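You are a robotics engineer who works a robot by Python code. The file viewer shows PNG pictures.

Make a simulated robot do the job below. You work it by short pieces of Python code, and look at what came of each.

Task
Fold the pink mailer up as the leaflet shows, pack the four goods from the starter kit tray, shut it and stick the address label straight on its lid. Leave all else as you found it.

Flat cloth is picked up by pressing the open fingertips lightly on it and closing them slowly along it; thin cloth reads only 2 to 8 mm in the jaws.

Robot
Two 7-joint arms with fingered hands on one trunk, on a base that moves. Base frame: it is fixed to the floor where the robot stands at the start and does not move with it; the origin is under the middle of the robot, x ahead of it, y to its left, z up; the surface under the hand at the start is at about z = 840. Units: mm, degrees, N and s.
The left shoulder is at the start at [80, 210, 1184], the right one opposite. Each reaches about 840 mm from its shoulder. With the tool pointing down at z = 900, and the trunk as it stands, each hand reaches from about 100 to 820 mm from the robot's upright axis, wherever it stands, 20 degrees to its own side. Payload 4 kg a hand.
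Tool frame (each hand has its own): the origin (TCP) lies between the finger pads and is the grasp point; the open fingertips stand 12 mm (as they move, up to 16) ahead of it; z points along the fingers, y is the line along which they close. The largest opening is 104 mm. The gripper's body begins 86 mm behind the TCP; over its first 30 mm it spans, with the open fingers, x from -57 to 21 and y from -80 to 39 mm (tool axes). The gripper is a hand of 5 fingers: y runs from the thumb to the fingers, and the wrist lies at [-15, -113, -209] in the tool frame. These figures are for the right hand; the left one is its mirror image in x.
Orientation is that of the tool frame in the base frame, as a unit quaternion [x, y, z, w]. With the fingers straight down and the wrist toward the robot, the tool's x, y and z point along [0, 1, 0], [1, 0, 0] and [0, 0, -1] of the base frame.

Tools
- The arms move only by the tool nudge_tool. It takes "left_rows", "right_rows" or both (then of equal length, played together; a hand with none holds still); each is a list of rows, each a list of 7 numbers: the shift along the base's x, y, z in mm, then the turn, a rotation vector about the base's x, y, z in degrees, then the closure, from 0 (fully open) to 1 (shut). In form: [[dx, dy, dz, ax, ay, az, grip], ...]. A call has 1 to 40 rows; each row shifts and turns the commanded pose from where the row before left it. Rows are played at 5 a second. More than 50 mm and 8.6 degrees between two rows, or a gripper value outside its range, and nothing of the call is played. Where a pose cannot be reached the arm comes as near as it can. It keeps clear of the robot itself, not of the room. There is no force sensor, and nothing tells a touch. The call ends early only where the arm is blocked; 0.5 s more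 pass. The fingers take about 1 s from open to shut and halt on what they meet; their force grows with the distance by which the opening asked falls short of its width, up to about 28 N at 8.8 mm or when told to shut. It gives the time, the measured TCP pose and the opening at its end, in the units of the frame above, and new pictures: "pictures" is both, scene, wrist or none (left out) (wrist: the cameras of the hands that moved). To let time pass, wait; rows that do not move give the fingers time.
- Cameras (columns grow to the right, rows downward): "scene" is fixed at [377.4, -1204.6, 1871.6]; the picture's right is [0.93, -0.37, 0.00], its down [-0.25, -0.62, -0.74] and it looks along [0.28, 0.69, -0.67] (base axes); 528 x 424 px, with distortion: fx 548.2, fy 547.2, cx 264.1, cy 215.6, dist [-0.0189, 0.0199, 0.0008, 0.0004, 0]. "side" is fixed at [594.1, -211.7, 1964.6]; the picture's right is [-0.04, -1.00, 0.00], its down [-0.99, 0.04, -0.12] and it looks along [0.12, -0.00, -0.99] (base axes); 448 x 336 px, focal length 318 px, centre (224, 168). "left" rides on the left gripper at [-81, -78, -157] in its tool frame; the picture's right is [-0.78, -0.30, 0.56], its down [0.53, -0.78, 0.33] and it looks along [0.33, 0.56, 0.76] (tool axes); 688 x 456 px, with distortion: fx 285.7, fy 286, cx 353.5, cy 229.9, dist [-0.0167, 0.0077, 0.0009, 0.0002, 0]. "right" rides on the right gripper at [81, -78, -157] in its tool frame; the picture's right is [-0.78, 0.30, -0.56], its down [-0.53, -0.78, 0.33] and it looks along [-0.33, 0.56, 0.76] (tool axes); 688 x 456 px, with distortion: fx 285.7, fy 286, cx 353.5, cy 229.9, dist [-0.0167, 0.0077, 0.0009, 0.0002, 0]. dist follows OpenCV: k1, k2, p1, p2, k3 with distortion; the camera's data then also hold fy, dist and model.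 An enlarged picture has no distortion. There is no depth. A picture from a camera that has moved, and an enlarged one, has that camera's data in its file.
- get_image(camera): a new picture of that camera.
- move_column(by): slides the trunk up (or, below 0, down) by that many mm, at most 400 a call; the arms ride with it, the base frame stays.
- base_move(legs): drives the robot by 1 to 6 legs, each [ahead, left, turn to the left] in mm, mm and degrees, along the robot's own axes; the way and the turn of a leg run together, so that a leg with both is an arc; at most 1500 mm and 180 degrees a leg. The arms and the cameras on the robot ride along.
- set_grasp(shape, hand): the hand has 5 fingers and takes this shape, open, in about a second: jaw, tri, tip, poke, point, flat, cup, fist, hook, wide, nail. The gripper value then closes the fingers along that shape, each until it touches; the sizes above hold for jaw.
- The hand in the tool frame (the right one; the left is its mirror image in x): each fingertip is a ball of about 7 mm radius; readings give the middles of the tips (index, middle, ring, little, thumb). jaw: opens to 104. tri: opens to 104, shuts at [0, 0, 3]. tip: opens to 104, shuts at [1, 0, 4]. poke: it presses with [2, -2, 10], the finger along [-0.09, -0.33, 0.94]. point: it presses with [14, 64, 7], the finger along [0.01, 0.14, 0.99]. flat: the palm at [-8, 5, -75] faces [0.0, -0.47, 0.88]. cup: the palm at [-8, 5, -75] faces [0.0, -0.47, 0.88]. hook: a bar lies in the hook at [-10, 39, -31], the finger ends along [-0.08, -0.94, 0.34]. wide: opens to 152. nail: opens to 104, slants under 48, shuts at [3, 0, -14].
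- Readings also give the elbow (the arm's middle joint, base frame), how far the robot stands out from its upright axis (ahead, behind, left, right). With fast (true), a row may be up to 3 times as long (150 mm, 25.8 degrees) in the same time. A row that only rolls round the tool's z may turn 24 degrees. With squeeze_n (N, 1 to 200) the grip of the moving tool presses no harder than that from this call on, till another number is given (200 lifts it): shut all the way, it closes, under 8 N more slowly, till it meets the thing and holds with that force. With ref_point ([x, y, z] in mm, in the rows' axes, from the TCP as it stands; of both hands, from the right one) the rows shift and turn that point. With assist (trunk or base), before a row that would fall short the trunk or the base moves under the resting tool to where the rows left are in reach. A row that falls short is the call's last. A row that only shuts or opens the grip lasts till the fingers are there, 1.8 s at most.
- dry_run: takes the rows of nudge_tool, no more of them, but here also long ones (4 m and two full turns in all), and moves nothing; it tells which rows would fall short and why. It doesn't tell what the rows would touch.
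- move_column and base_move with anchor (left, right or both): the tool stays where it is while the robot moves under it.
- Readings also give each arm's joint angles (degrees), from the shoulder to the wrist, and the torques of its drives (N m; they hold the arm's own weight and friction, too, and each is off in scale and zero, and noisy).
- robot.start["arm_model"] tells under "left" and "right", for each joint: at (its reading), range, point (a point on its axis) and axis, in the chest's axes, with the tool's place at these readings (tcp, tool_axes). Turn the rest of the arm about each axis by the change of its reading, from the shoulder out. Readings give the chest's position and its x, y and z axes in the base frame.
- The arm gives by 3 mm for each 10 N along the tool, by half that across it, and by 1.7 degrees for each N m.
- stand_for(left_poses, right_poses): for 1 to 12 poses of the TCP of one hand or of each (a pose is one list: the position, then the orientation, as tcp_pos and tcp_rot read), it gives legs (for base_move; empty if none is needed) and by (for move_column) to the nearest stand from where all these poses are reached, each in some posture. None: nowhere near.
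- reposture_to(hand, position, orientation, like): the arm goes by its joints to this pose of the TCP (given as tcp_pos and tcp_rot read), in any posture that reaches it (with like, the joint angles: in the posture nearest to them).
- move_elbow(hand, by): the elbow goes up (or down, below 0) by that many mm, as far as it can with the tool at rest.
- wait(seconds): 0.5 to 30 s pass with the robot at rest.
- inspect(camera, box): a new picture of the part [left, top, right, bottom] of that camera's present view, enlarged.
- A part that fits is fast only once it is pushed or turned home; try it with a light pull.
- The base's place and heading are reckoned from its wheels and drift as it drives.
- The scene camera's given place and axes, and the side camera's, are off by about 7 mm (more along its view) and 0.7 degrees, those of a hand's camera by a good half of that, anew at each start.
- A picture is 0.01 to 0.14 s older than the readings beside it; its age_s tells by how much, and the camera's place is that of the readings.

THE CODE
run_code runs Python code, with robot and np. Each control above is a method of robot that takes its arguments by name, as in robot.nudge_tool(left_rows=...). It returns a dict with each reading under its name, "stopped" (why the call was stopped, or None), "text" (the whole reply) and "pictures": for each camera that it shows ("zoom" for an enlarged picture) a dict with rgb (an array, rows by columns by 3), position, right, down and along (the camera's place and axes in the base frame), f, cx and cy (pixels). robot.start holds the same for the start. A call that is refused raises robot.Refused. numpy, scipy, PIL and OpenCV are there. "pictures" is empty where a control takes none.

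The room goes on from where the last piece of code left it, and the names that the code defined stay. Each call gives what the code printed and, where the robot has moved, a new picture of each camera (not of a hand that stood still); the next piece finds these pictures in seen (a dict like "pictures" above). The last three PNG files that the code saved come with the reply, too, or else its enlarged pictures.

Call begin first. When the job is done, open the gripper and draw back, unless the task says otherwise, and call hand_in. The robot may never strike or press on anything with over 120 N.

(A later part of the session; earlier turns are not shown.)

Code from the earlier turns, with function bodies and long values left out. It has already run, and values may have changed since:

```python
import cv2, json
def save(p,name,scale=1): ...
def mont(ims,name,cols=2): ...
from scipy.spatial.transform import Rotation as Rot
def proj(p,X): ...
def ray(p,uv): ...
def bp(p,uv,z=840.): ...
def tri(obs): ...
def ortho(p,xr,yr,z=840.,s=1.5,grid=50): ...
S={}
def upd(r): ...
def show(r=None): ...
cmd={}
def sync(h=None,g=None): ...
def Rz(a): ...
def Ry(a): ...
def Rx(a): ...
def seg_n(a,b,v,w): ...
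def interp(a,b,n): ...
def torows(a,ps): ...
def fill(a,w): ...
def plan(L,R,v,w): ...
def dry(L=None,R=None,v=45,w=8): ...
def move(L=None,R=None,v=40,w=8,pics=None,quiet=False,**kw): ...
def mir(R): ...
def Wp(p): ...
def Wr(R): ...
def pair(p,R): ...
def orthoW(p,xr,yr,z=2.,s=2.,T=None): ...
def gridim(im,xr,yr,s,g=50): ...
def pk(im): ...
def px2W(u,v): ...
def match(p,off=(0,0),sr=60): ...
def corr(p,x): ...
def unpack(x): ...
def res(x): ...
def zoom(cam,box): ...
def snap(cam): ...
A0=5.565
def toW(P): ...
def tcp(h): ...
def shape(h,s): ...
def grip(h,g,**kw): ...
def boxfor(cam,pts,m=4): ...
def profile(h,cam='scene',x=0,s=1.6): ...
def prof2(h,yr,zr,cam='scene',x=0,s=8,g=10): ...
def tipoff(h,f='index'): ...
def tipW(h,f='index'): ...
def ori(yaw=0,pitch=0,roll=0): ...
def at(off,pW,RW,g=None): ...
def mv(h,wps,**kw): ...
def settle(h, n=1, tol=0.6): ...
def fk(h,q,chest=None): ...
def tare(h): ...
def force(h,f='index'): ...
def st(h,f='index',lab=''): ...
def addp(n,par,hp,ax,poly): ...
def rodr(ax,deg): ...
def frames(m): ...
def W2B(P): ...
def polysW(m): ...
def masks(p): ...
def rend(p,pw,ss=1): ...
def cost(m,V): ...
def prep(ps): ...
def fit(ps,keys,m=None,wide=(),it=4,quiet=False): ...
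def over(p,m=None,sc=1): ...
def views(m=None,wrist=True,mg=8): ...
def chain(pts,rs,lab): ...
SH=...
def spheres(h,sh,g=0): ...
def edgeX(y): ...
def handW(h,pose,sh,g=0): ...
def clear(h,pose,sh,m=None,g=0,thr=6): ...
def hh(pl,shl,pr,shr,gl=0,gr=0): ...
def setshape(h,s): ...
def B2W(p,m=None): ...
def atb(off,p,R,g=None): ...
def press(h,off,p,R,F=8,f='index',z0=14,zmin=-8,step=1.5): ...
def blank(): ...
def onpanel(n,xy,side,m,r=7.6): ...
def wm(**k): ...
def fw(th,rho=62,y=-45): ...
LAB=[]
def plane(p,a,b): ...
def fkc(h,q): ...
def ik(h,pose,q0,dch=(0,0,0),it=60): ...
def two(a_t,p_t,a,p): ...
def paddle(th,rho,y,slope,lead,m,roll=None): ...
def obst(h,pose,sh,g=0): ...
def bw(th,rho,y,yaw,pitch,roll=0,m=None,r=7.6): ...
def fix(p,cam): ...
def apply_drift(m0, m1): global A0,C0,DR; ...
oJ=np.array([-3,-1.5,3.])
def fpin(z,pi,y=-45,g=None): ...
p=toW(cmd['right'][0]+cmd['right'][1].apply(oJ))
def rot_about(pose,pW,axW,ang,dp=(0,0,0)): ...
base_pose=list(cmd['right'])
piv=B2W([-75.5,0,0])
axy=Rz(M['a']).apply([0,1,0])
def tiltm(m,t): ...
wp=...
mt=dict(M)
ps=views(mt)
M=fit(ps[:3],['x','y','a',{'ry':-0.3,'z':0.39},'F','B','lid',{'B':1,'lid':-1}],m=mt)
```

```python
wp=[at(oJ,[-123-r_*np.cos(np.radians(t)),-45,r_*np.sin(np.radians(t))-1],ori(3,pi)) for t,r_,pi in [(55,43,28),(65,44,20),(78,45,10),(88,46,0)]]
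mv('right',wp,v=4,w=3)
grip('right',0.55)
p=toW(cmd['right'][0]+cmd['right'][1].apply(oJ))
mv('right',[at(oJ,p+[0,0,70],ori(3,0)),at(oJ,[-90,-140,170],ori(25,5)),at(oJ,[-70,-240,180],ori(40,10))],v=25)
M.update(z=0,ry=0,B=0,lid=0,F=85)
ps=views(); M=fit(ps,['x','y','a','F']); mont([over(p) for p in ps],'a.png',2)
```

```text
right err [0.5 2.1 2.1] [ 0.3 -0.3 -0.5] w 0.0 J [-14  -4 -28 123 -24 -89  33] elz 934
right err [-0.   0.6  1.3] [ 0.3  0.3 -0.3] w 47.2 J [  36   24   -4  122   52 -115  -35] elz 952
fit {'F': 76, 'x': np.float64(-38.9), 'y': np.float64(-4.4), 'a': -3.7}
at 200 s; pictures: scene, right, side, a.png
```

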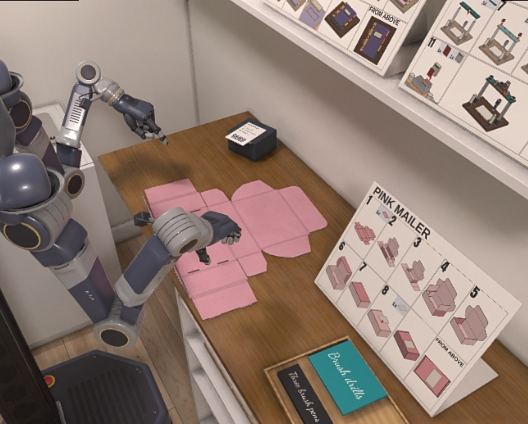

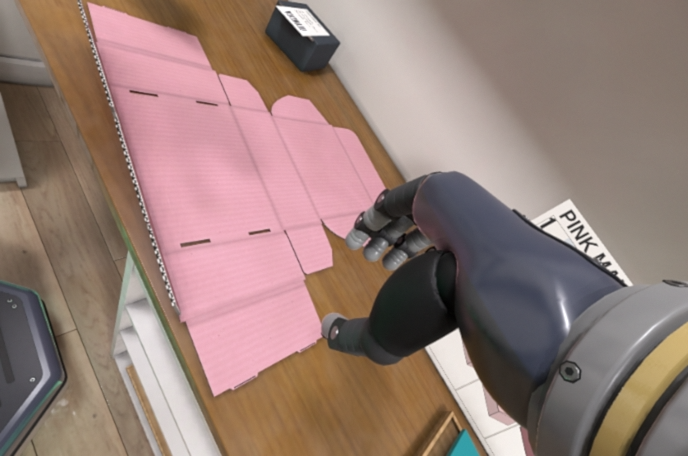

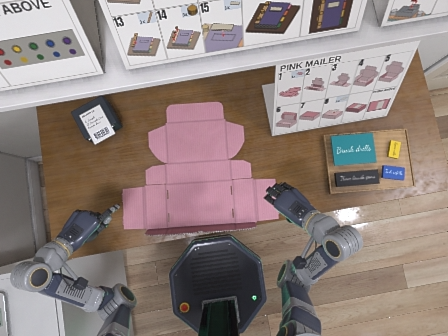

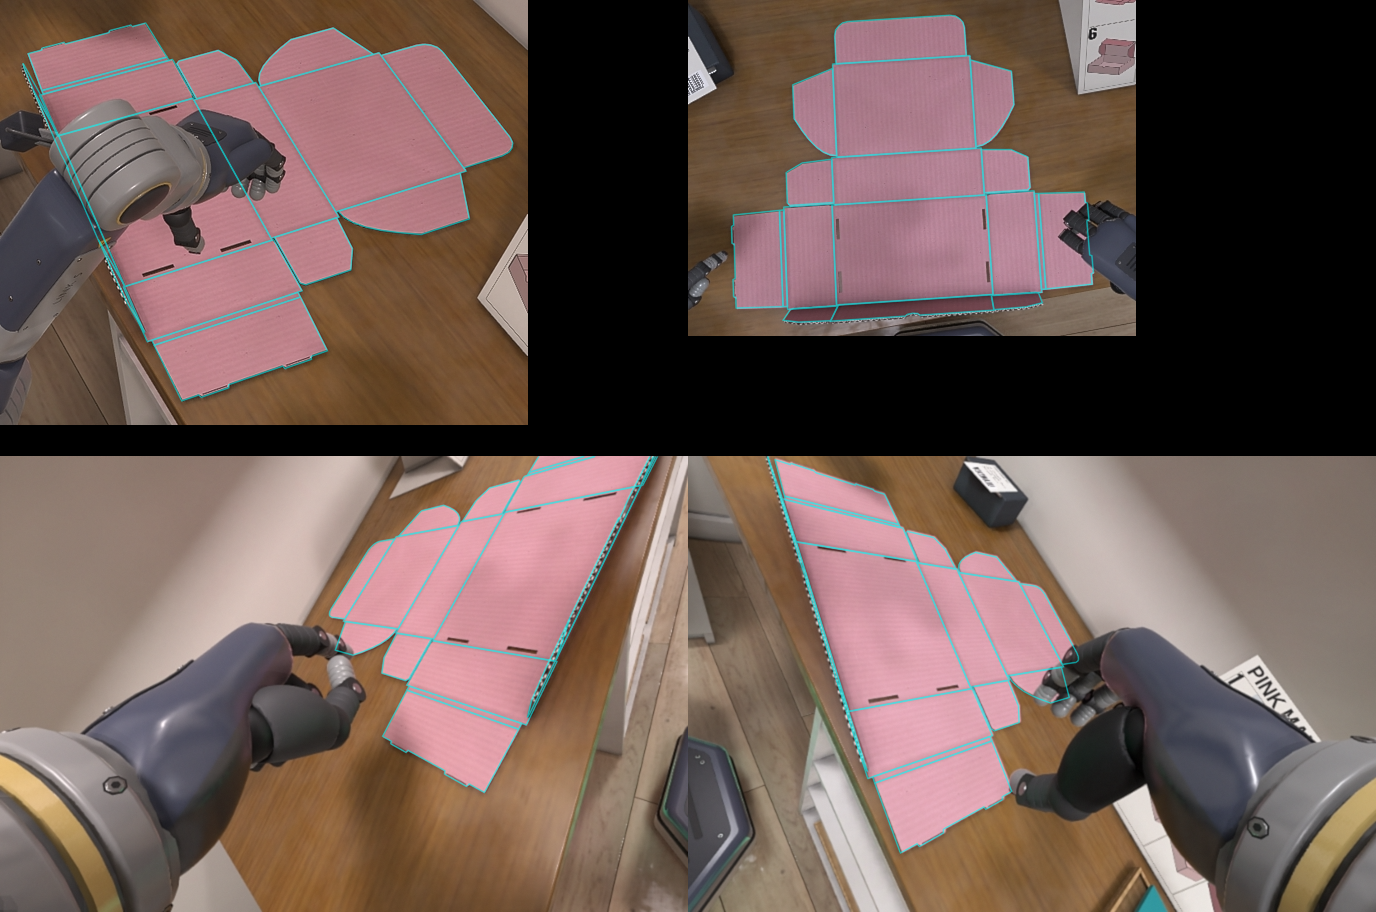

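```python
M['F']=74
setshape('right','point'); setshape('left','nail'); grip('left',0.5); upd(robot.wait(seconds=0.5)); print(S['left_fingertips'])
oL=np.array([-14,63,-0.5]); oR=np.array([14,63,-0.5]); oTL=np.array([-0.4,-33.8,-11.6]); oTR=np.array([0.4,-33.8,-11.6])
RR=ori(45,8); RL=ori(-58,8)
nrm=np.array([-0.51,0.86,0])
def dl(phi,pre,z=0): 
    f=np.radians(phi); e=np.array([204,107.5+57.8*np.cos(f),57.8*np.sin(f)]); rad=np.array([0,np.cos(f),np.sin(f)])
    return atb(oTL,e+5.2*nrm+[0,0,5.2+z]-pre*(rad*0.86+[-0.51*np.cos(f),0,0]),RL)
hold=atb(oR,[205,-10,5],RR)
print(hh(dl(55,0),'nail',hold,'point'),hh(dl(0,0),'nail',hold,'point'),clear('left',dl(55,0),'nail',wm(Dl=55)),obst('left',dl(0,-10),'nail'))
print(dry(L=[dl(0,-10,60),dl(0,-10,0),dl(55,0)],R=[atb(oR,[205,-10,80],RR),hold])[:200])
move(L=[dl(0,-12,120),dl(0,-12,25)],R=[atb(oR,[100,-80,150],RR),atb(oR,[205,-10,30],RR)]); print(settle('left'),settle('right'))
zR=press('right',oR,[205,-10],RR,F=11)
mv('left',[dl(0,-10,8)],v=10,quiet=True); tare('left')
for z in (5,3,1.5,0,-1,-2,-3,-4):
    mv('left',[dl(0,-10,z)],quiet=True); st('left','thumb',z)
    if force('left','thumb')[2]>1.8: break
zz=z
ps=views(); M=fit(ps[:3],['x','y','a']); blank()
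```

```text
[[-0.9, 33.0, -11.3], [8.6, -3.5, -46.6], [25.0, -6.8, -56.5], [36.3, -7.8, -62.0], [0.2, -34.5, -12.1]]
hands 99 i2-i2 hands 105 i1-i2 Dl/t2:-0 
every row is in reach
left fingertips at the last pose, as now bent (base frame): [[831.0, -41.0, 904.0], [815.0, -1.0, 934.0], [826.0, 11.0, 943.0], [834.0, 19.0, 948.0], [794.0, 14.0, 895.0]]
right 
left err [ 0.5 -0.4 -2.3] [-0.2 -0.   0.1] w 52.3 J [  9  52 -11  39  51 -72 -71] elz 1036
right err [-0.2  3.2 -0.1] [ 0.2  0.2 -0.1] w 95.7 J [  8  31 -18  74  34 -65 -34] elz 965
[ 0.7 -0.5  1.9] [-0.  -0.7 -0.1]
press z=-3.0 r tip [166.9 -30.1   6. ] err [ 1.4 -1.7  7.7] off [13.1 63.   0. ] F [-5.8  0.3 12.2]
left err [-1.9  1.   3.6] [0.3 0.  0.2] w 52.3 J [  9  52 -11  37  51 -71 -72] elz 1033
left err [-2.1  2.8  3.7] [0.3 0.  0.2] w 52.3 J [  9  52 -11  37  51 -71 -73] elz 1033
5 l tip [166.7 164.9  14.5] err [-1.9  3.   3.7] off [  0.2 -34.5 -12.1] F [0.3 0.2 0.4]
left err [-1.7  0.6  4.8] [0.3 0.  0.2] w 52.3 J [  9  52 -11  37  51 -70 -73] elz 1031
3 l tip [166.8 162.6  13.6] err [-1.7  0.8  4.8] off [  0.2 -34.5 -12.1] F [0.3 0.  0.2]
left err [-4.5  2.   3.9] [0.3 0.  0.2] w 52.3 J [  9  52 -11  36  51 -70 -73] elz 1029
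1.5 l tip [164.2 164.3  11.2] err [-4.3  2.5  3.9] off [  0.2 -34.5 -12.1] F [-0.1  0.3  0.9]
left err [-2.9  1.4  2.9] [0.3 0.  0.2] w 52.3 J [  9  52 -11  36  51 -70 -73] elz 1032
0 l tip [165.7 163.5   8.7] err [-2.8  1.7  2.9] off [  0.2 -34.5 -12.1] F [ 0.6 -0.1 -0.1]
left err [-1.6  1.8  3.4] [0.3 0.  0.2] w 52.3 J [  9  52 -11  35  51 -70 -74] elz 1032
-1 l tip [167.1 163.8   8.2] err [-1.5  2.   3.4] off [  0.2 -34.5 -12.1] F [ 0.6 -0.1 -0. ]
left err [-1.6  0.8  2.8] [0.3 0.  0.2] w 52.3 J [  9  52 -11  35  51 -70 -74] elz 1032
-2 l tip [167.  162.8   6.6] err [-1.6  1.   2.8] off [  0.2 -34.5 -12.1] F [ 0.9 -0.3 -0.3]
left err [-1.6  0.4  3.3] [ 0.3 -0.1  0.2] w 51.5 J [  9  52 -11  35  51 -70 -74] elz 1032
-3 l tip [166.9 162.4   6. ] err [-1.6  0.6  3.3] off [  0.2 -34.5 -12.1] F [0.  0.2 1.3]
left err [-1.9  1.9  3.8] [ 0.5 -0.   0.2] w 51.5 J [  9  52 -11  35  51 -70 -74] elz 1030
-4 l tip [166.8 163.9   5.6] err [-1.7  2.1  3.8] off [  0.2 -34.5 -12.1] F [0.7 0.  1. ]
fit {'F': 74, 'x': np.float64(-39.1), 'y': np.float64(-5.4), 'a': -3.7}
at 224 s; pictures: scene, right, left, side
```

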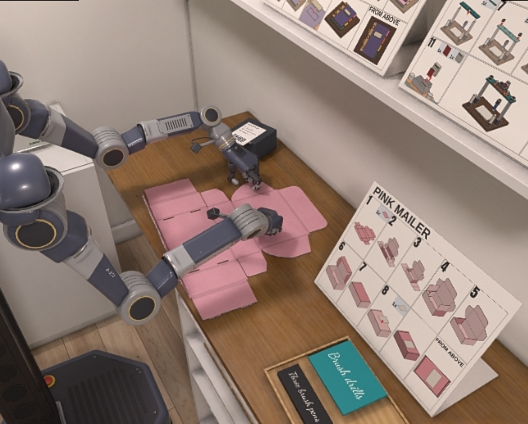

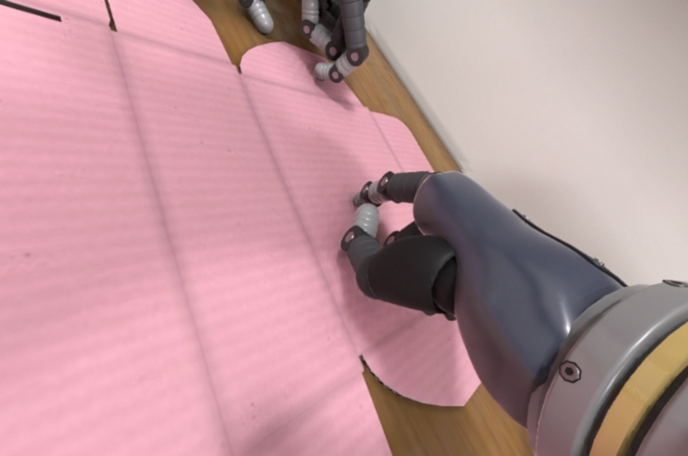

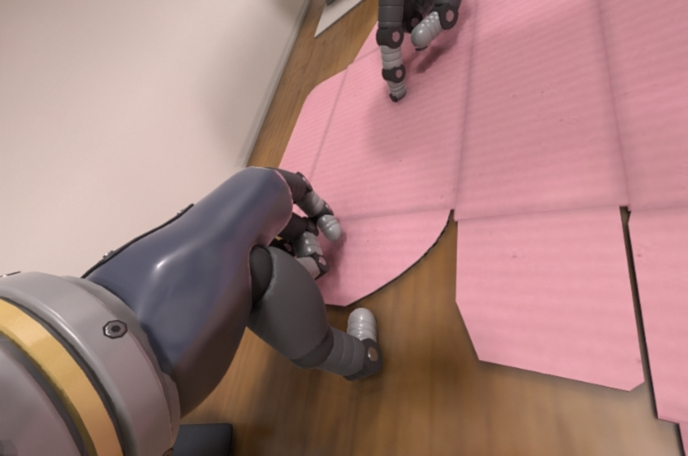

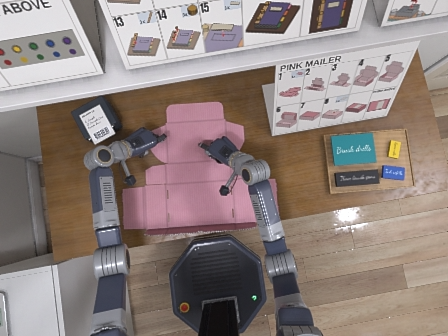

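```python
def rebase(h,eW): cmd[h][0]=cmd[h][0]+Rz(A0).apply(eW)
rebase('left',[-1.9,1.5,3.2])
mv('left',[dl(0,0,-0.5)],v=4,quiet=True); st('left','thumb')
mv('left',[dl(0,4,-0.5)],v=2,quiet=True); st('left','thumb')
ims=[]
mv('left',[dl(p,4) for p in (2,4,6,9,12,16,20)],v=3,quiet=True); st('left','thumb')
ps=views(); M=fit(ps,['x','y','a','Dl'],wide=['Dl']); mont([over(p) for p in ps[2:]],'a.png',2)
```

```text
l tip [172.5 153.6   6.1] err [-0.4  1.6  0.7] off [  0.2 -34.5 -12.1] F [-0.9  1.4  2.9]
 l tip [174.7 150.5   7.3] err [-0.5  1.6  2.2] off [  0.9 -34.7 -11.9] F [0.4 3.  1. ]
 l tip [173.6 143.6  24.3] err [ 0.4 -0.2  0.1] off [ -1.4 -33.9 -11.9] F [ 0.9 -0.7 -0.7]
fit {'F': 74, 'Dl': 2.8, 'x': np.float64(-41.1), 'y': np.float64(-6.9), 'a': -3.5}
at 228 s; pictures: scene, left, side, a.png
```

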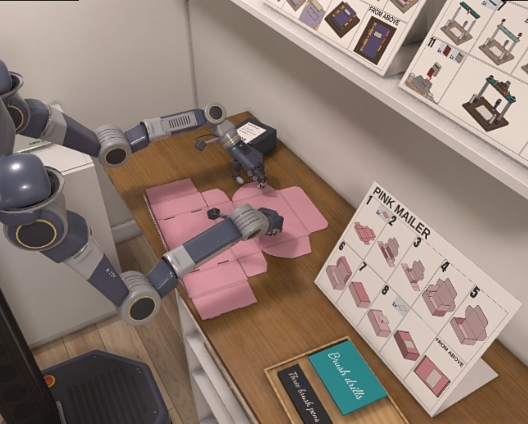

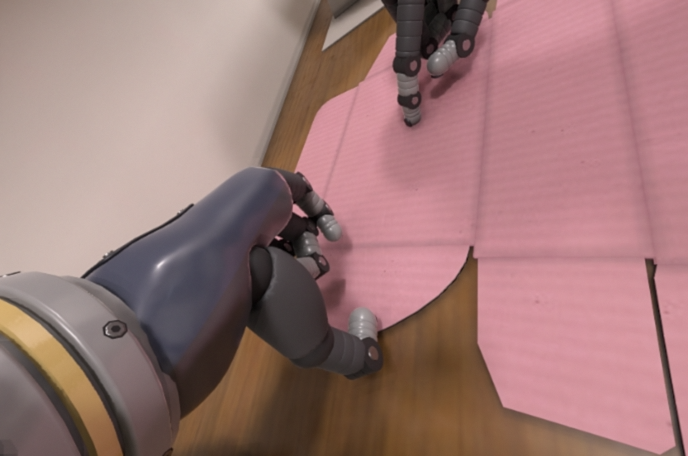

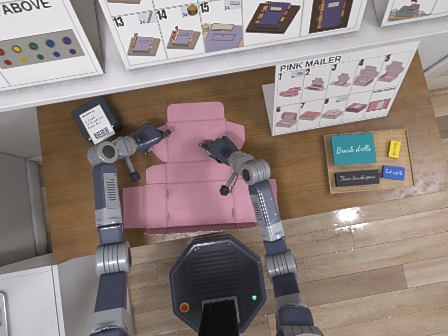

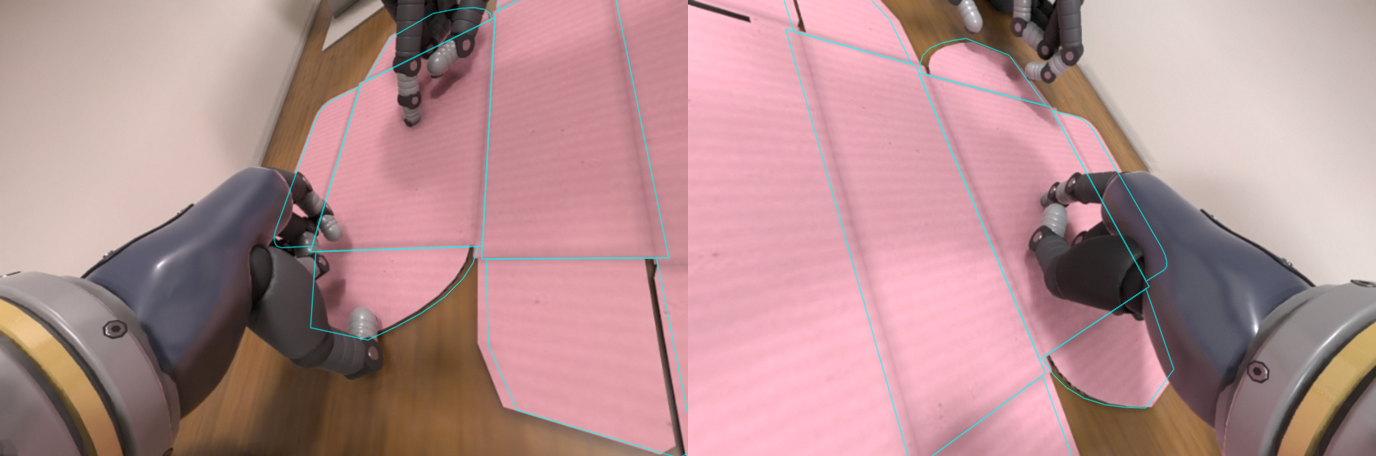

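```python
def masks(p):
    f=cv2.GaussianBlur(p['rgb'].astype(np.float32),(0,0),0.7); R_,G,B=f[...,0],f[...,1],f[...,2]; s=R_+G+B+20
    pink=((R_-G)/s>0.068)&((B-G)/s>0.0)&(R_>B)&(R_>45)
    bg=((G-B)/s>0.02)&((R_-B)/s>0.05)
    pink=cv2.morphologyEx(pink.astype(np.uint8),cv2.MORPH_OPEN,np.ones((3,3)))>0
    return pink,bg
M['Dl']=0
for i in range(4): fit([ps[i]],['x','y','a'])
M=fit(ps[:2],['x','y','a'])
def mv_(p):
    a,b=masks(p); im=np.zeros_like(p['rgb']); im[a]=(255,100,200); im[b]=(100,80,0); q=dict(p); q['rgb']=im; return over(q)
mont([mv_(p) for p in ps],'a.png',2)
```

```text
fit {'F': 74, 'x': np.float64(-36.9), 'y': np.float64(-3.9), 'a': -4.1}
fit {'F': 74, 'x': np.float64(-38.1), 'y': np.float64(-5.6), 'a': -4.0}
fit {'F': 74, 'x': np.float64(-56.1), 'y': np.float64(2.1), 'a': -7.5}
fit {'F': 74, 'x': np.float64(-88.6), 'y': np.float64(-2.9), 'a': -3.5}
fit {'F': 74, 'x': np.float64(-37.6), 'y': np.float64(-5.4), 'a': -3.9}
at 228 s; pictures: a.png
```

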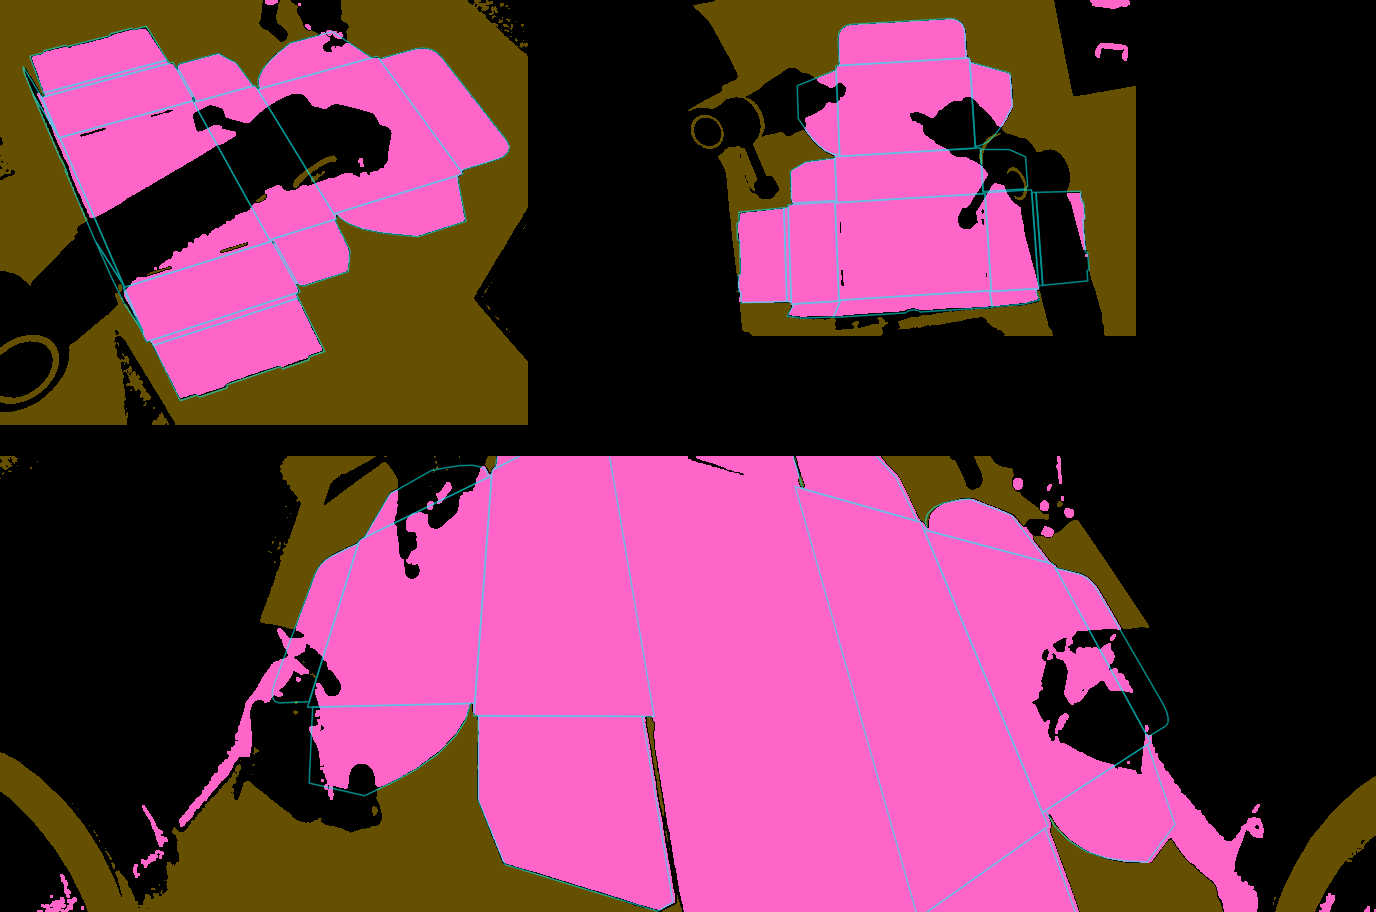

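```python
def clip(p,P):
    B=np.stack([p['right'],p['down'],p['along']],1); Q=(P-p['position'])@B
    if Q[:,2].min()>20 and (abs(Q[:,:2])/Q[:,2:]).max()<1.5: return P
    for n,d in(((0,0,1),-15),((1,0,1.5),0),((-1,0,1.5),0),((0,1,1.1),0),((0,-1,1.1),0)):
        if len(Q)==0: break
        s=Q@np.array(n,float)+d; o=[]
        for i in range(len(Q)):
            j=(i+1)%len(Q)
            if s[i]>=0:o.append(Q[i])
            if s[i]*s[j]<0:o.append(Q[i]+(Q[j]-Q[i])*s[i]/(s[i]-s[j]))
        Q=np.array(o).reshape(-1,3)
    if len(Q)<3: return None
    Q=np.concatenate([np.linspace(Q[i],Q[(i+1)%len(Q)],4,endpoint=False) for i in range(len(Q))])
    return Q@np.linalg.inv(B)+p['position']
def rend(p,pw,ss=1):
    Hh,Ww=p['rgb'].shape[:2]; im=np.zeros((Hh,Ww),np.uint8)
    for n,P in pw.items():
        P=clip(p,W2B(P))
        if P is None: continue
        cv2.fillPoly(im,[np.round((proj(p,P)-0.5)*16).astype(np.int32)],255,cv2.LINE_AA,4)
    return im
def over(p,m=None,sc=1):
    im=p['rgb'].copy()
    if sc!=1: im=cv2.resize(im,None,fx=sc,fy=sc,interpolation=cv2.INTER_CUBIC)
    o=im.copy()
    for n,P in polysW(m or M).items():
        P=clip(p,W2B(P))
        if P is None: continue
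        cv2.polylines(o,[np.round((proj(p,P)*sc-0.5)*16).astype(np.int32)],True,(0,255,255),1,cv2.LINE_AA,4)
    return cv2.addWeighted(o,0.6,im,0.4,0)
M={k:float(v) for k,v in M.items()}
move(R=[(cmd['right'][0]+[0,0,-3],None)],quiet=True); st('right')
mv('left',[dl(20,-12),dl(0,-8,8),dl(0,-6,0)],v=8,quiet=True)
mv('left',[dl(0,-5,-4.5)],v=2,quiet=True); st('left','thumb')
for pre_ in (0,4,7):
    mv('left',[dl(0,pre_,-4.5)],v=2,quiet=True); st('left','thumb',pre_)
ims=[]
for ph in (0,4,8,13):
    mv('left',[dl(ph,7)],v=2,quiet=True); st('left','thumb',ph); ims.append(zoom('right',[200,0,380,110])['rgb'])
mont(ims,'a.png',2)
```

```text
right err [ 2.9 -2.2  9.2] [ 1.6 -1.1 -0.3] w 95.7 J [  9  30 -18  70  37 -59 -39] elz 963
 r tip [167.9 -30.1   5.4] err [ 2.6 -2.5  9.2] off [14.2 63.4 -0.5] F [-5.3 -1.7 14.8]
left err [1.5 0.8 4.3] [ 0.6 -0.  -0.1] w 51.2 J [  7  54 -10  31  51 -68 -75] elz 1042
 l tip [174.8 155.9   6.3] err [1.6 0.6 4.3] off [  0.4 -34.  -12.7] F [-1.7  0.5  4.9]
left err [1.  0.4 3.7] [ 0.7 -0.1 -0. ] w 51.7 J [  7  55 -10  30  51 -67 -75] elz 1041
0 l tip [176.3 151.6   5.3] err [1.  0.3 3.7] off [  0.5 -34.5 -12.3] F [-1.9  2.1  6.8]
left err [0.1 2.9 5.2] [ 0.7 -0.1 -0. ] w 52.1 J [  6  55 -10  29  51 -67 -75] elz 1048
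4 l tip [176.8 150.3   6.5] err [0.4 2.8 5.2] off [ -0.2 -34.6 -12. ] F [-4.1  5.3  7.5]
left err [0.3 4.5 5.9] [ 0.8 -0.1  0.2] w 52.2 J [  6  55 -10  29  51 -67 -75] elz 1047
7 l tip [178.2 150.4   7.3] err [0.8 4.4 5.9] off [  0.2 -35.8 -12.2] F [-3.9  7.   8.3]
left err [-0.3  3.9  2.3] [ 0.7 -0.  -0.3] w 52.7 J [  6  55 -10  30  51 -67 -75] elz 1045
0 l tip [177.5 149.    8.2] err [0.1 3.9 2.3] off [ -0.5 -35.1 -12.1] F [ 0.7  8.  -0. ]
left err [0.  3.4 1.4] [ 0.5 -0.1 -0.4] w 51.1 J [  6  55 -10  30  51 -68 -74] elz 1043
4 l tip [176.8 146.2  10.6] err [0.4 3.4 1.4] off [ -2.5 -33.6 -11.8] F [ 0.1  6.  -1.2]
left err [-1.2  2.5 -1.9] [ 0.3 -0.  -0.2] w 51.2 J [  6  55 -10  31  51 -68 -74] elz 1043
8 l tip [175.4 145.   10.9] err [-0.9  2.6 -1.9] off [ -2.5 -33.6 -11.8] F [-1.1  4.9 -0.8]
13 l tip [176.2 143.6  16.4] err [-0.6  1.4 -0.8] off [ -1.6 -33.9 -11.8] F [-0.8  5.1 -1.4]
at 237 s; pictures: scene, left, side, a.png
```

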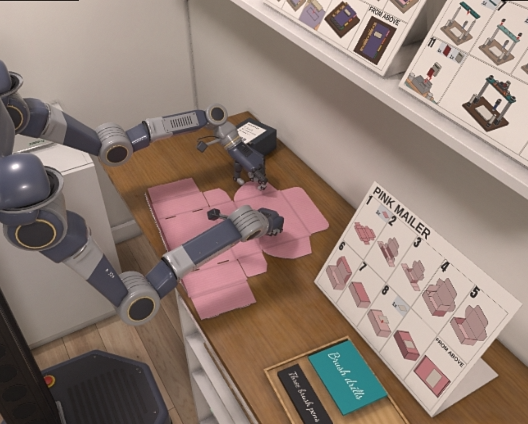

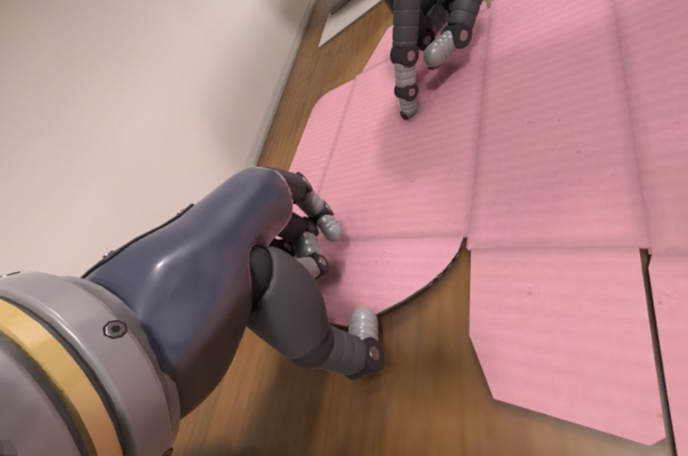

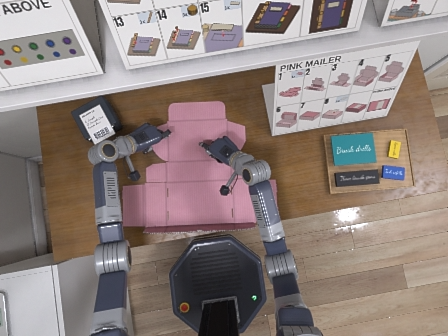

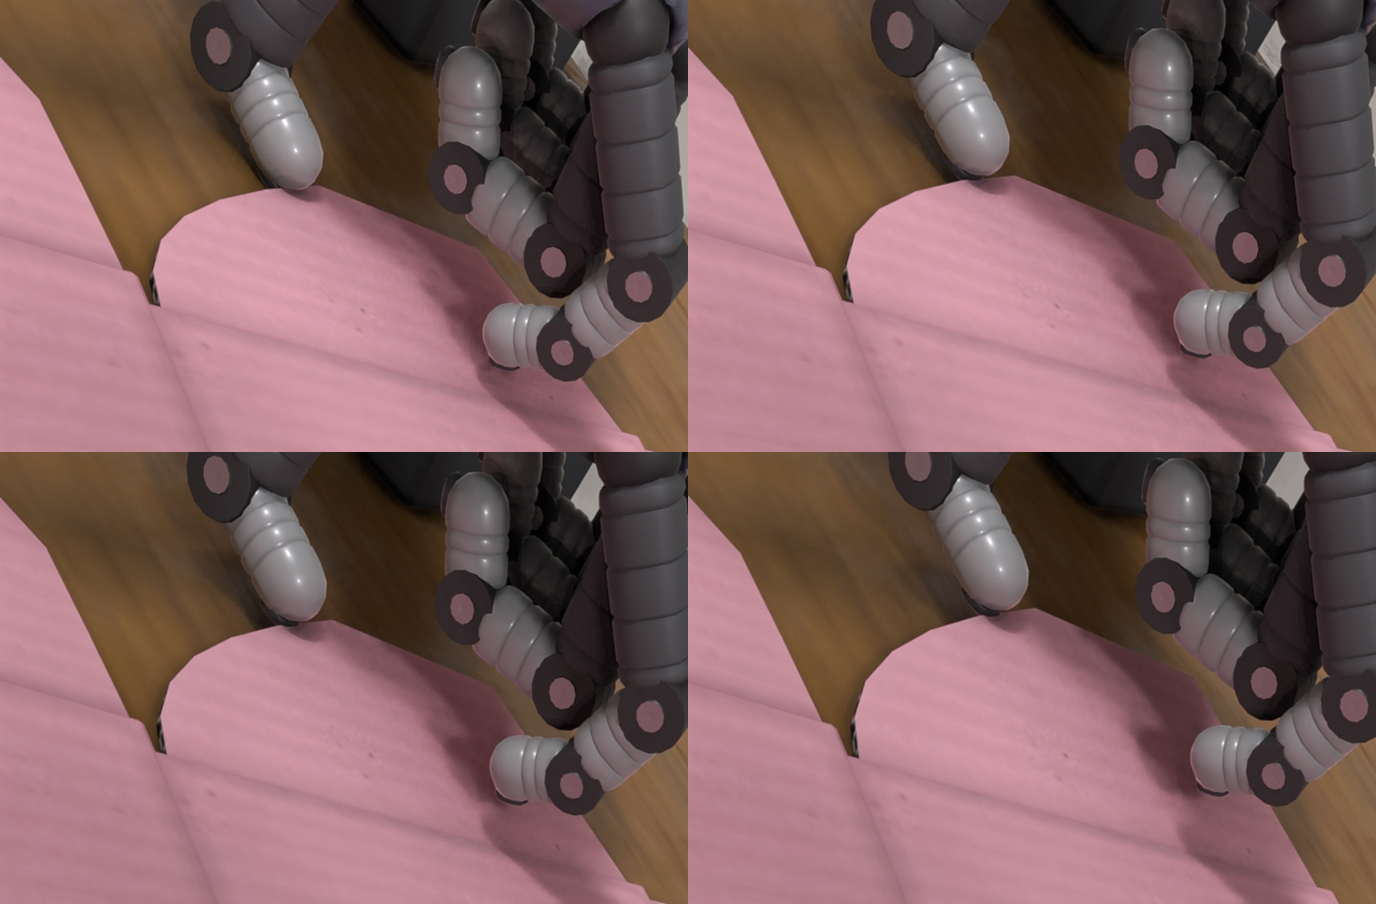

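```python
mv('left',[dl(p,8) for p in (18,24,30,36,42,48,54,58)],v=6,quiet=True); st('left','thumb')
ps=views(); M=fit(ps,['x','y','a','Dl'],wide=['Dl']); a=[over(p) for p in ps[2:]]
p=tipW('left','thumb')
mv('left',[at(oTL,p+[-10,20,5],RL),at(oTL,p+[-30,55,5],RL),at(oTL,p+[-70,70,50],RL)],v=10,quiet=True)
ps=views(); M=fit(ps,['x','y','a','Dl'],wide=['Dl']); mont(a+[over(p) for p in ps[2:]],'a.png',2)
```

```text
l tip [176.5 118.3  49. ] err [ 1.4 -1.  -0.4] off [ -0.3 -33.6 -12.4] F [ 0.8 -0.8 -0.5]
fit {'F': 74.0, 'Dl': 13.0, 'x': -34.4, 'y': -3.4, 'a': -5.3}
fit {'F': 74.0, 'Dl': 11.2, 'x': -34.9, 'y': -3.6, 'a': -5.2}
at 244 s; pictures: scene, right, left, side, a.png
```

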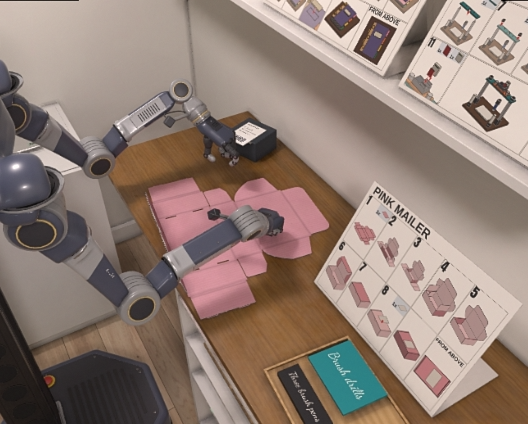

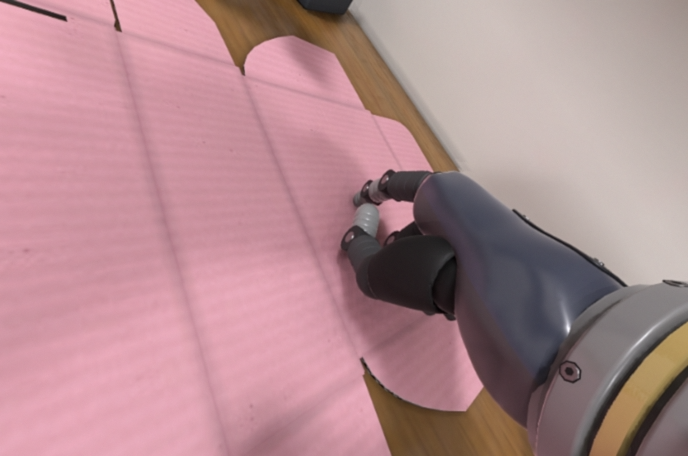

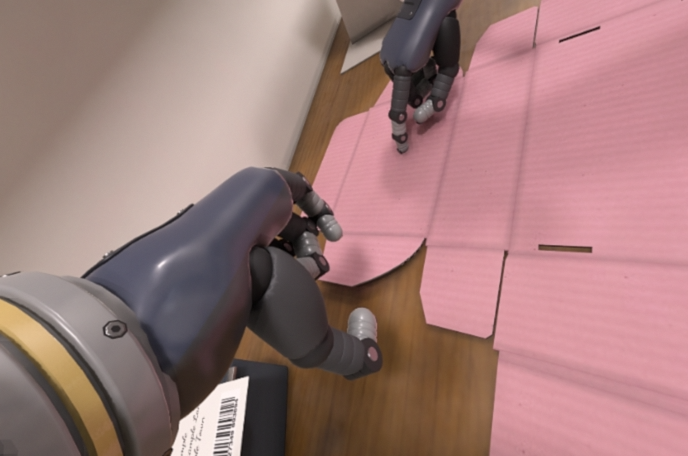

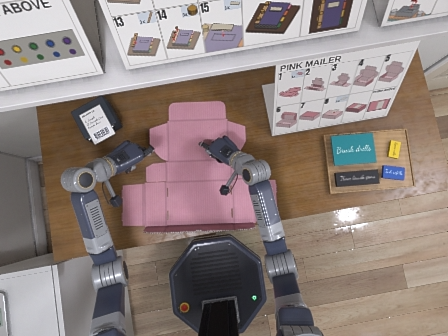

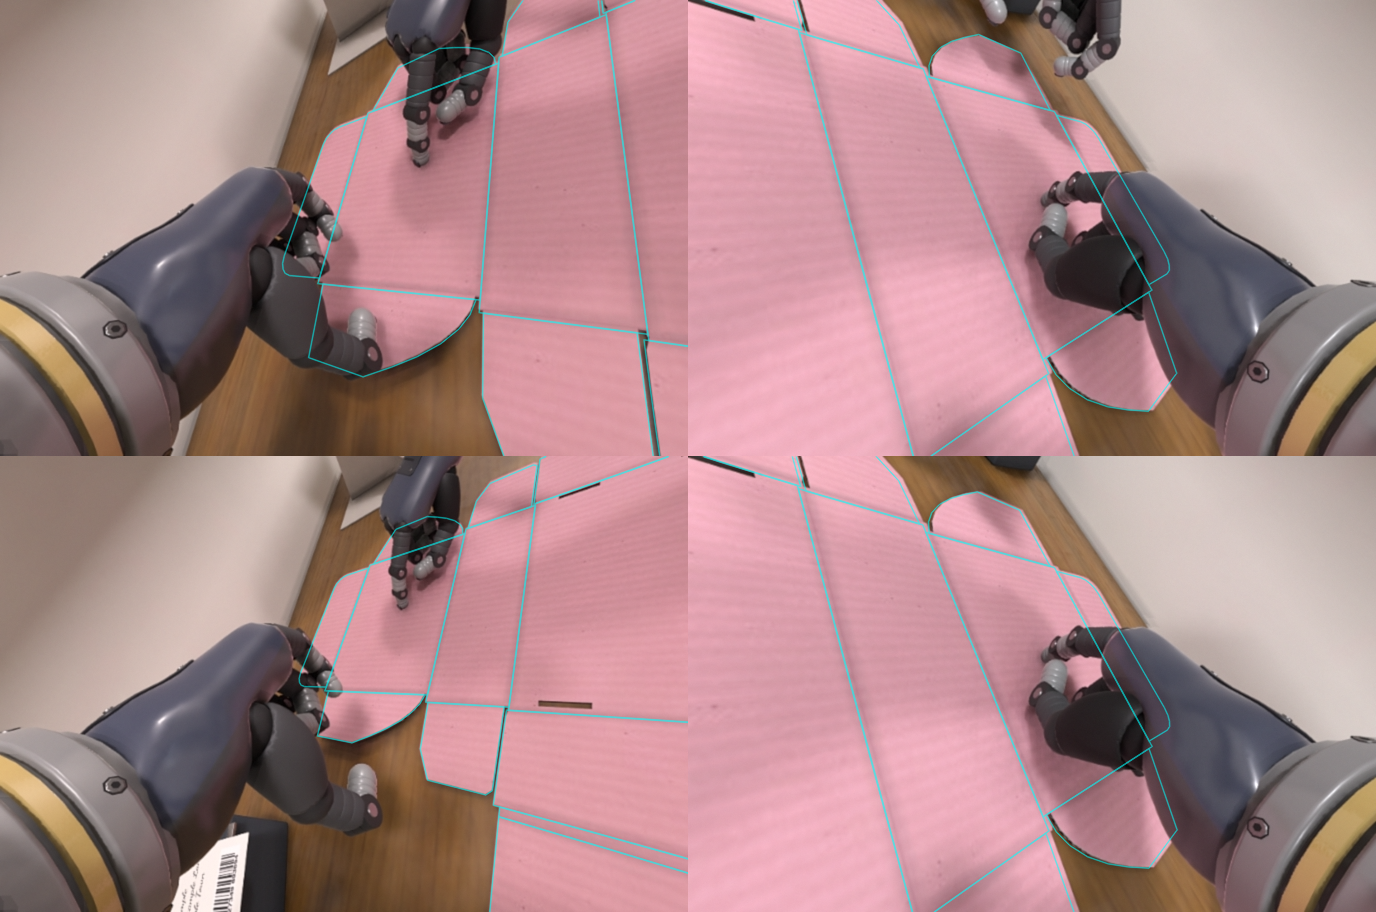

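```python
M['Dl']=12
RR=ori(80,10)
setshape('left','point')
mv('right',[atb(oR,[205,-10,40],ori(45,8)),atb(oR,[60,-50,70],ori(70,10)),atb(oR,[-15,-50,30],RR)],v=25,quiet=True)
zR=press('right',oR,[-15,-50],RR,F=10)
print('hold',clear('right',cmd['right'],'point',wm(B=88)))
path=[((205,200,40),-60,20),((214,188,8),-60,20),((221,162,8),-60,20),((222,146,18),-62,26),((216,122,35),-65,35),((200,102,50),-68,40)]
for p,ya,pi in path:
    ps_=atb(oL,p,ori(ya,pi)); print(p,clear('left',ps_,'point',thr=4) if p[2]<10 else '',obst('left',ps_,'point'))
wp=[atb(oL,p,ori(ya,pi)) for p,ya,pi in path]
print(dry(L=wp)[:200])
mv('left',wp[:2],v=15); st('left')
ps=views(); M=fit(ps,['x','y','a','Dl']); mont([over(p) for p in ps[:3]],'a.png',3)
```

```text
right err [ 2.  -2.4 -3.3] [ 0.4 -0.1 -0.4] w 96.1 J [ 25  11 -16  97  50 -96 -72] elz 937
right err [ 1.  -2.1 -2.9] [ 0.5  0.1 -0.4] w 96.1 J [ 25  10 -16  95  50 -95 -74] elz 933
press z=-1.5 r tip [-51.6 -52.2   6.5] err [ 2.5 -1.2  5. ] off [14.3 64.5 -1.5] F [-1.5 -1.7 11.2]
hold table/i2:-7 base/i2:-7
(205, 200, 40)  disp/l1:-8
(214, 188, 8) table/i2:3 disp/palm0:-13
(221, 162, 8) Dl/i2:-5 table/i2:3 disp/palm0:-8
(222, 146, 18)  disp/palm0:-4
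(216, 122, 35)  disp/palm0:5
(200, 102, 50)  disp/wrist1:14
left hand would fall short: row 6, 8 (row 6: joint 4 at its end (1 is at the shoulder); short by 6.0 mm and 2.0 degrees; the last pose is in reach with the trunk moved by -150.0 mm; with assist the ro
left err [ 2.6 -1.4 -2. ] [ 0.2 -0.1  0.3] w 96.0 J [  19   63   -3    5   64  -73 -106] elz 1078
 l tip [198.6 163.5   5.2] err [ 2.5 -1.7 -2. ] off [-13.   62.2  -0.1] F [ 4.2 -1.3 -2.5]
fit {'F': 74.0, 'Dl': 10.0, 'x': -35.4, 'y': -3.1, 'a': -5.4}
at 258 s; pictures: scene, right, left, side
```

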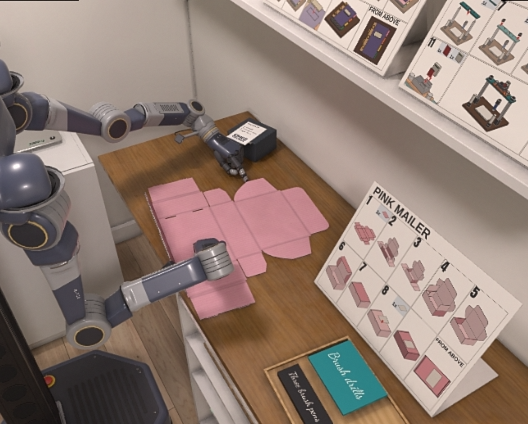

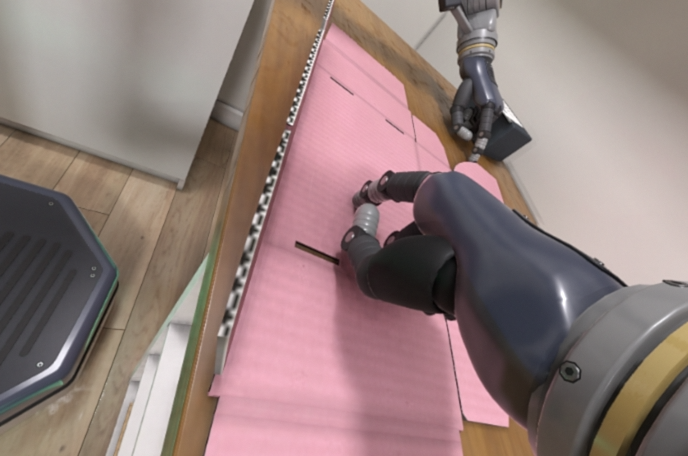

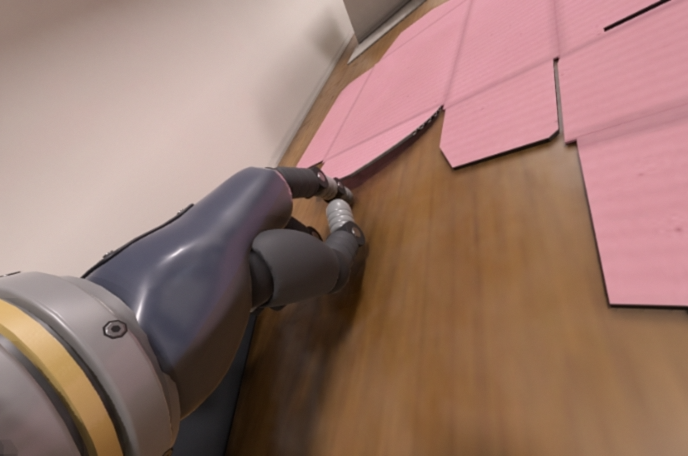

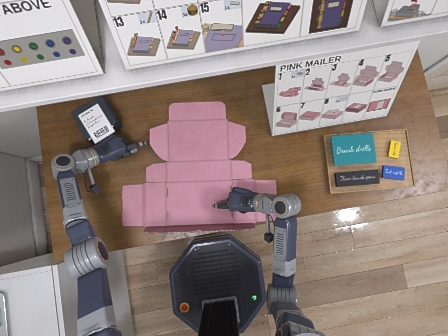

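```python
zs2=zoom('side',[60,90,135,147]); zc2=zoom('scene',[215,110,290,170])
def drawpts(p,P,closed=True,col=(0,255,0)):
    im=p['rgb'].copy(); uv=proj(p,W2B(np.array(P))); cv2.polylines(im,[np.round((uv-0.5)*16).astype(np.int32)],closed,col,1,cv2.LINE_AA,4); return im
mont([drawpts(zs2,LAB),drawpts(zc2,LAB),zoom('right',[440,40,560,170])['rgb']],'a.png',3)
```

```text
at 258 s; pictures: none, as the robot has not moved
```

View /workdir/runs/start0/a.png

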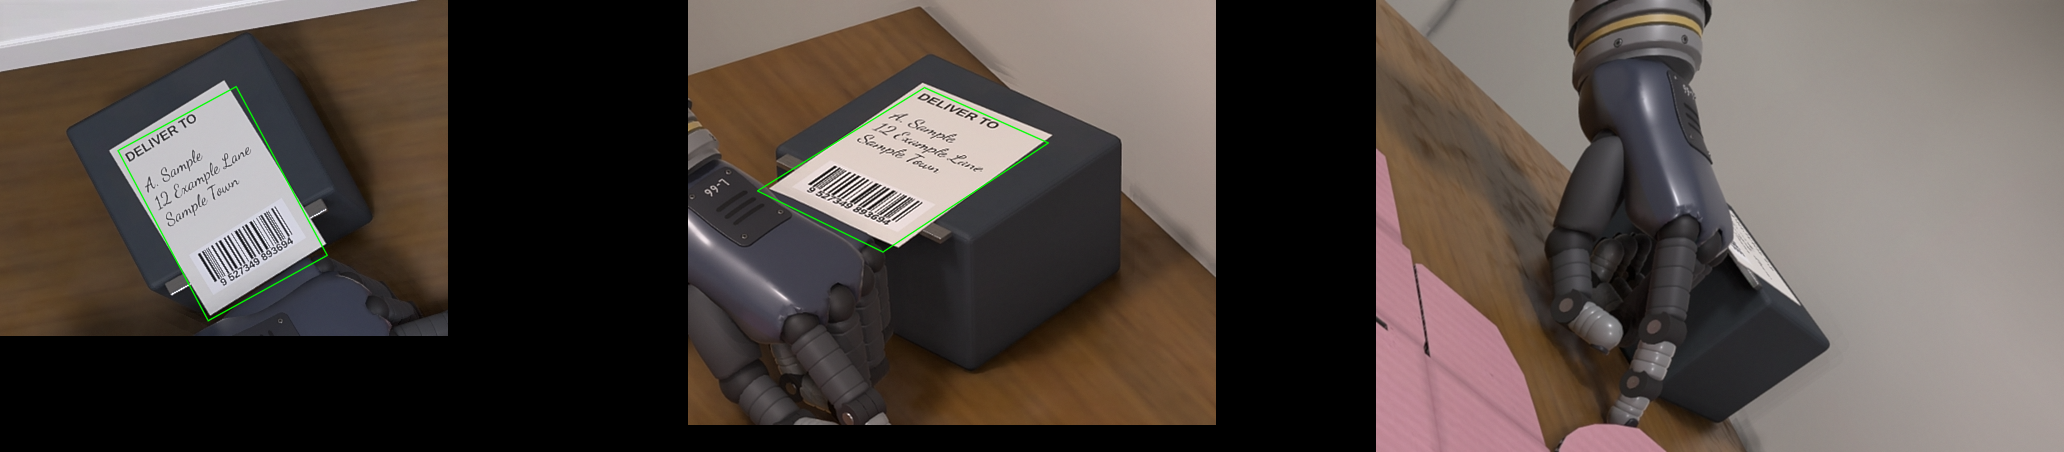

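```python
DISP=np.array([toW(bp(zs2,uv,842+73))[:2] for uv in [(66,130),(248,33),(337,193),(328,244),(210,317),(150,287)]],np.float32); print(np.round(DISP))
def obsd(h,pose,sh,g=0):
    P,r,l=handW(h,pose,sh,g); o={}
    if P[:,1].max()>150:
        d=np.array([np.hypot(max(0,-cv2.pointPolygonTest(DISP,(float(p[0]),float(p[1])),True)),max(0,p[2]-76)) for p in P])-r; o['disp/'+l[d.argmin()]]=d.min()
    n=np.array([-262,151.]);n/=np.linalg.norm(n); dd=(P[:,[0,2]]-[166,0])@n
    d=np.hypot(np.maximum(0,dd),np.maximum(0,P[:,1]+282))-r; o['leaf/'+l[d.argmin()]]=d.min()
    o['wall']=(388-P[:,0]-r).min()
    return o
def obst(h,pose,sh,g=0): return ' '.join(f'{k}:{v:.0f}' for k,v in obsd(h,pose,sh,g).items() if v<30)
def shp(h):
    s=S[h+'_shape']; return s if s in SH or s in('jaw','tip') else 'jaw'
GUARD={'min':10}
if '_move0' not in globals(): _move0=move
def move(L=None,R=None,v=40,w=8,guard=True,**kw):
    if guard:
        out=plan(L,R,10,4)
        for h in out:
            d0=min(obsd(h,cmd[h],shp(h),cmd[h][2]).values())
            for i,ps_ in enumerate(out[h]):
                o=obsd(h,ps_,shp(h),ps_[2])
                if min(o.values())<min(GUARD['min'],d0-1): raise RuntimeError(f'guard {h} step {i} {o}')
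        t=dry(L,R,v,w)
        if 'would fall short' in t: raise RuntimeError('reach: '+t[:500])
    return _move0(L,R,v,w,**kw)
print(obst('left',cmd['left'],'point'))
rebase('left',[1.5,-1,-1.5])
path=[((210,186,9),-38,18),((222,160,8),-38,18),((224,146,18),-40,22),((216,124,35),-45,30),((200,104,50),-55,38)]
for p,ya,pi in path:
    ps_=atb(oL,p,ori(ya,pi)); print(p,clear('left',ps_,'point',thr=4) if p[2]<10 else '',obst('left',ps_,'point'))
wp=[atb(oL,p,ori(ya,pi)) for p,ya,pi in path]
mv('left',wp[:1],v=6,w=3); st('left')
mv('left',wp[1:3],v=4,w=3); st('left')
ps=views(); M=fit(ps,['x','y','a','Dl','B','lid']); mont([over(p) for p in ps],'a.png',2)
```

```text
[[320. 385.]
 [364. 277.]
 [264. 235.]
 [235. 243.]
 [202. 313.]
 [223. 345.]]
disp/palm0:0
(210, 186, 9) table/i2:4 
(222, 160, 8) Dl/i2:-7 table/i2:3 
(224, 146, 18)  
(216, 124, 35)  
(200, 104, 50)  
left err [-2.8  1.2  1.9] [ 0.2  0.  -0.1] w 96.0 J [ 19  34  -5  56  53 -65 -71] elz 975
 l tip [188.7 164.7  10.1] err [-2.7  1.4  1.9] off [-13.   62.2  -0.1] F [0.1 0.4 1.2]
left err [-2.7  3.6  1.7] [ 0.2 -0.   0.1] w 96.0 J [ 15  35  -4  55  57 -62 -73] elz 975
 l tip [199.3 125.4  19.9] err [-2.3  3.8  1.7] off [-13.4  62.9  -1. ] F [ 3.8  0.8 -0.9]
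fit {'F': 74.0, 'lid': 1.2, 'Dl': 31.8, 'x': -30.1, 'y': -6.1, 'a': -8.2}
at 262 s; pictures: scene, left, side, a.png
```

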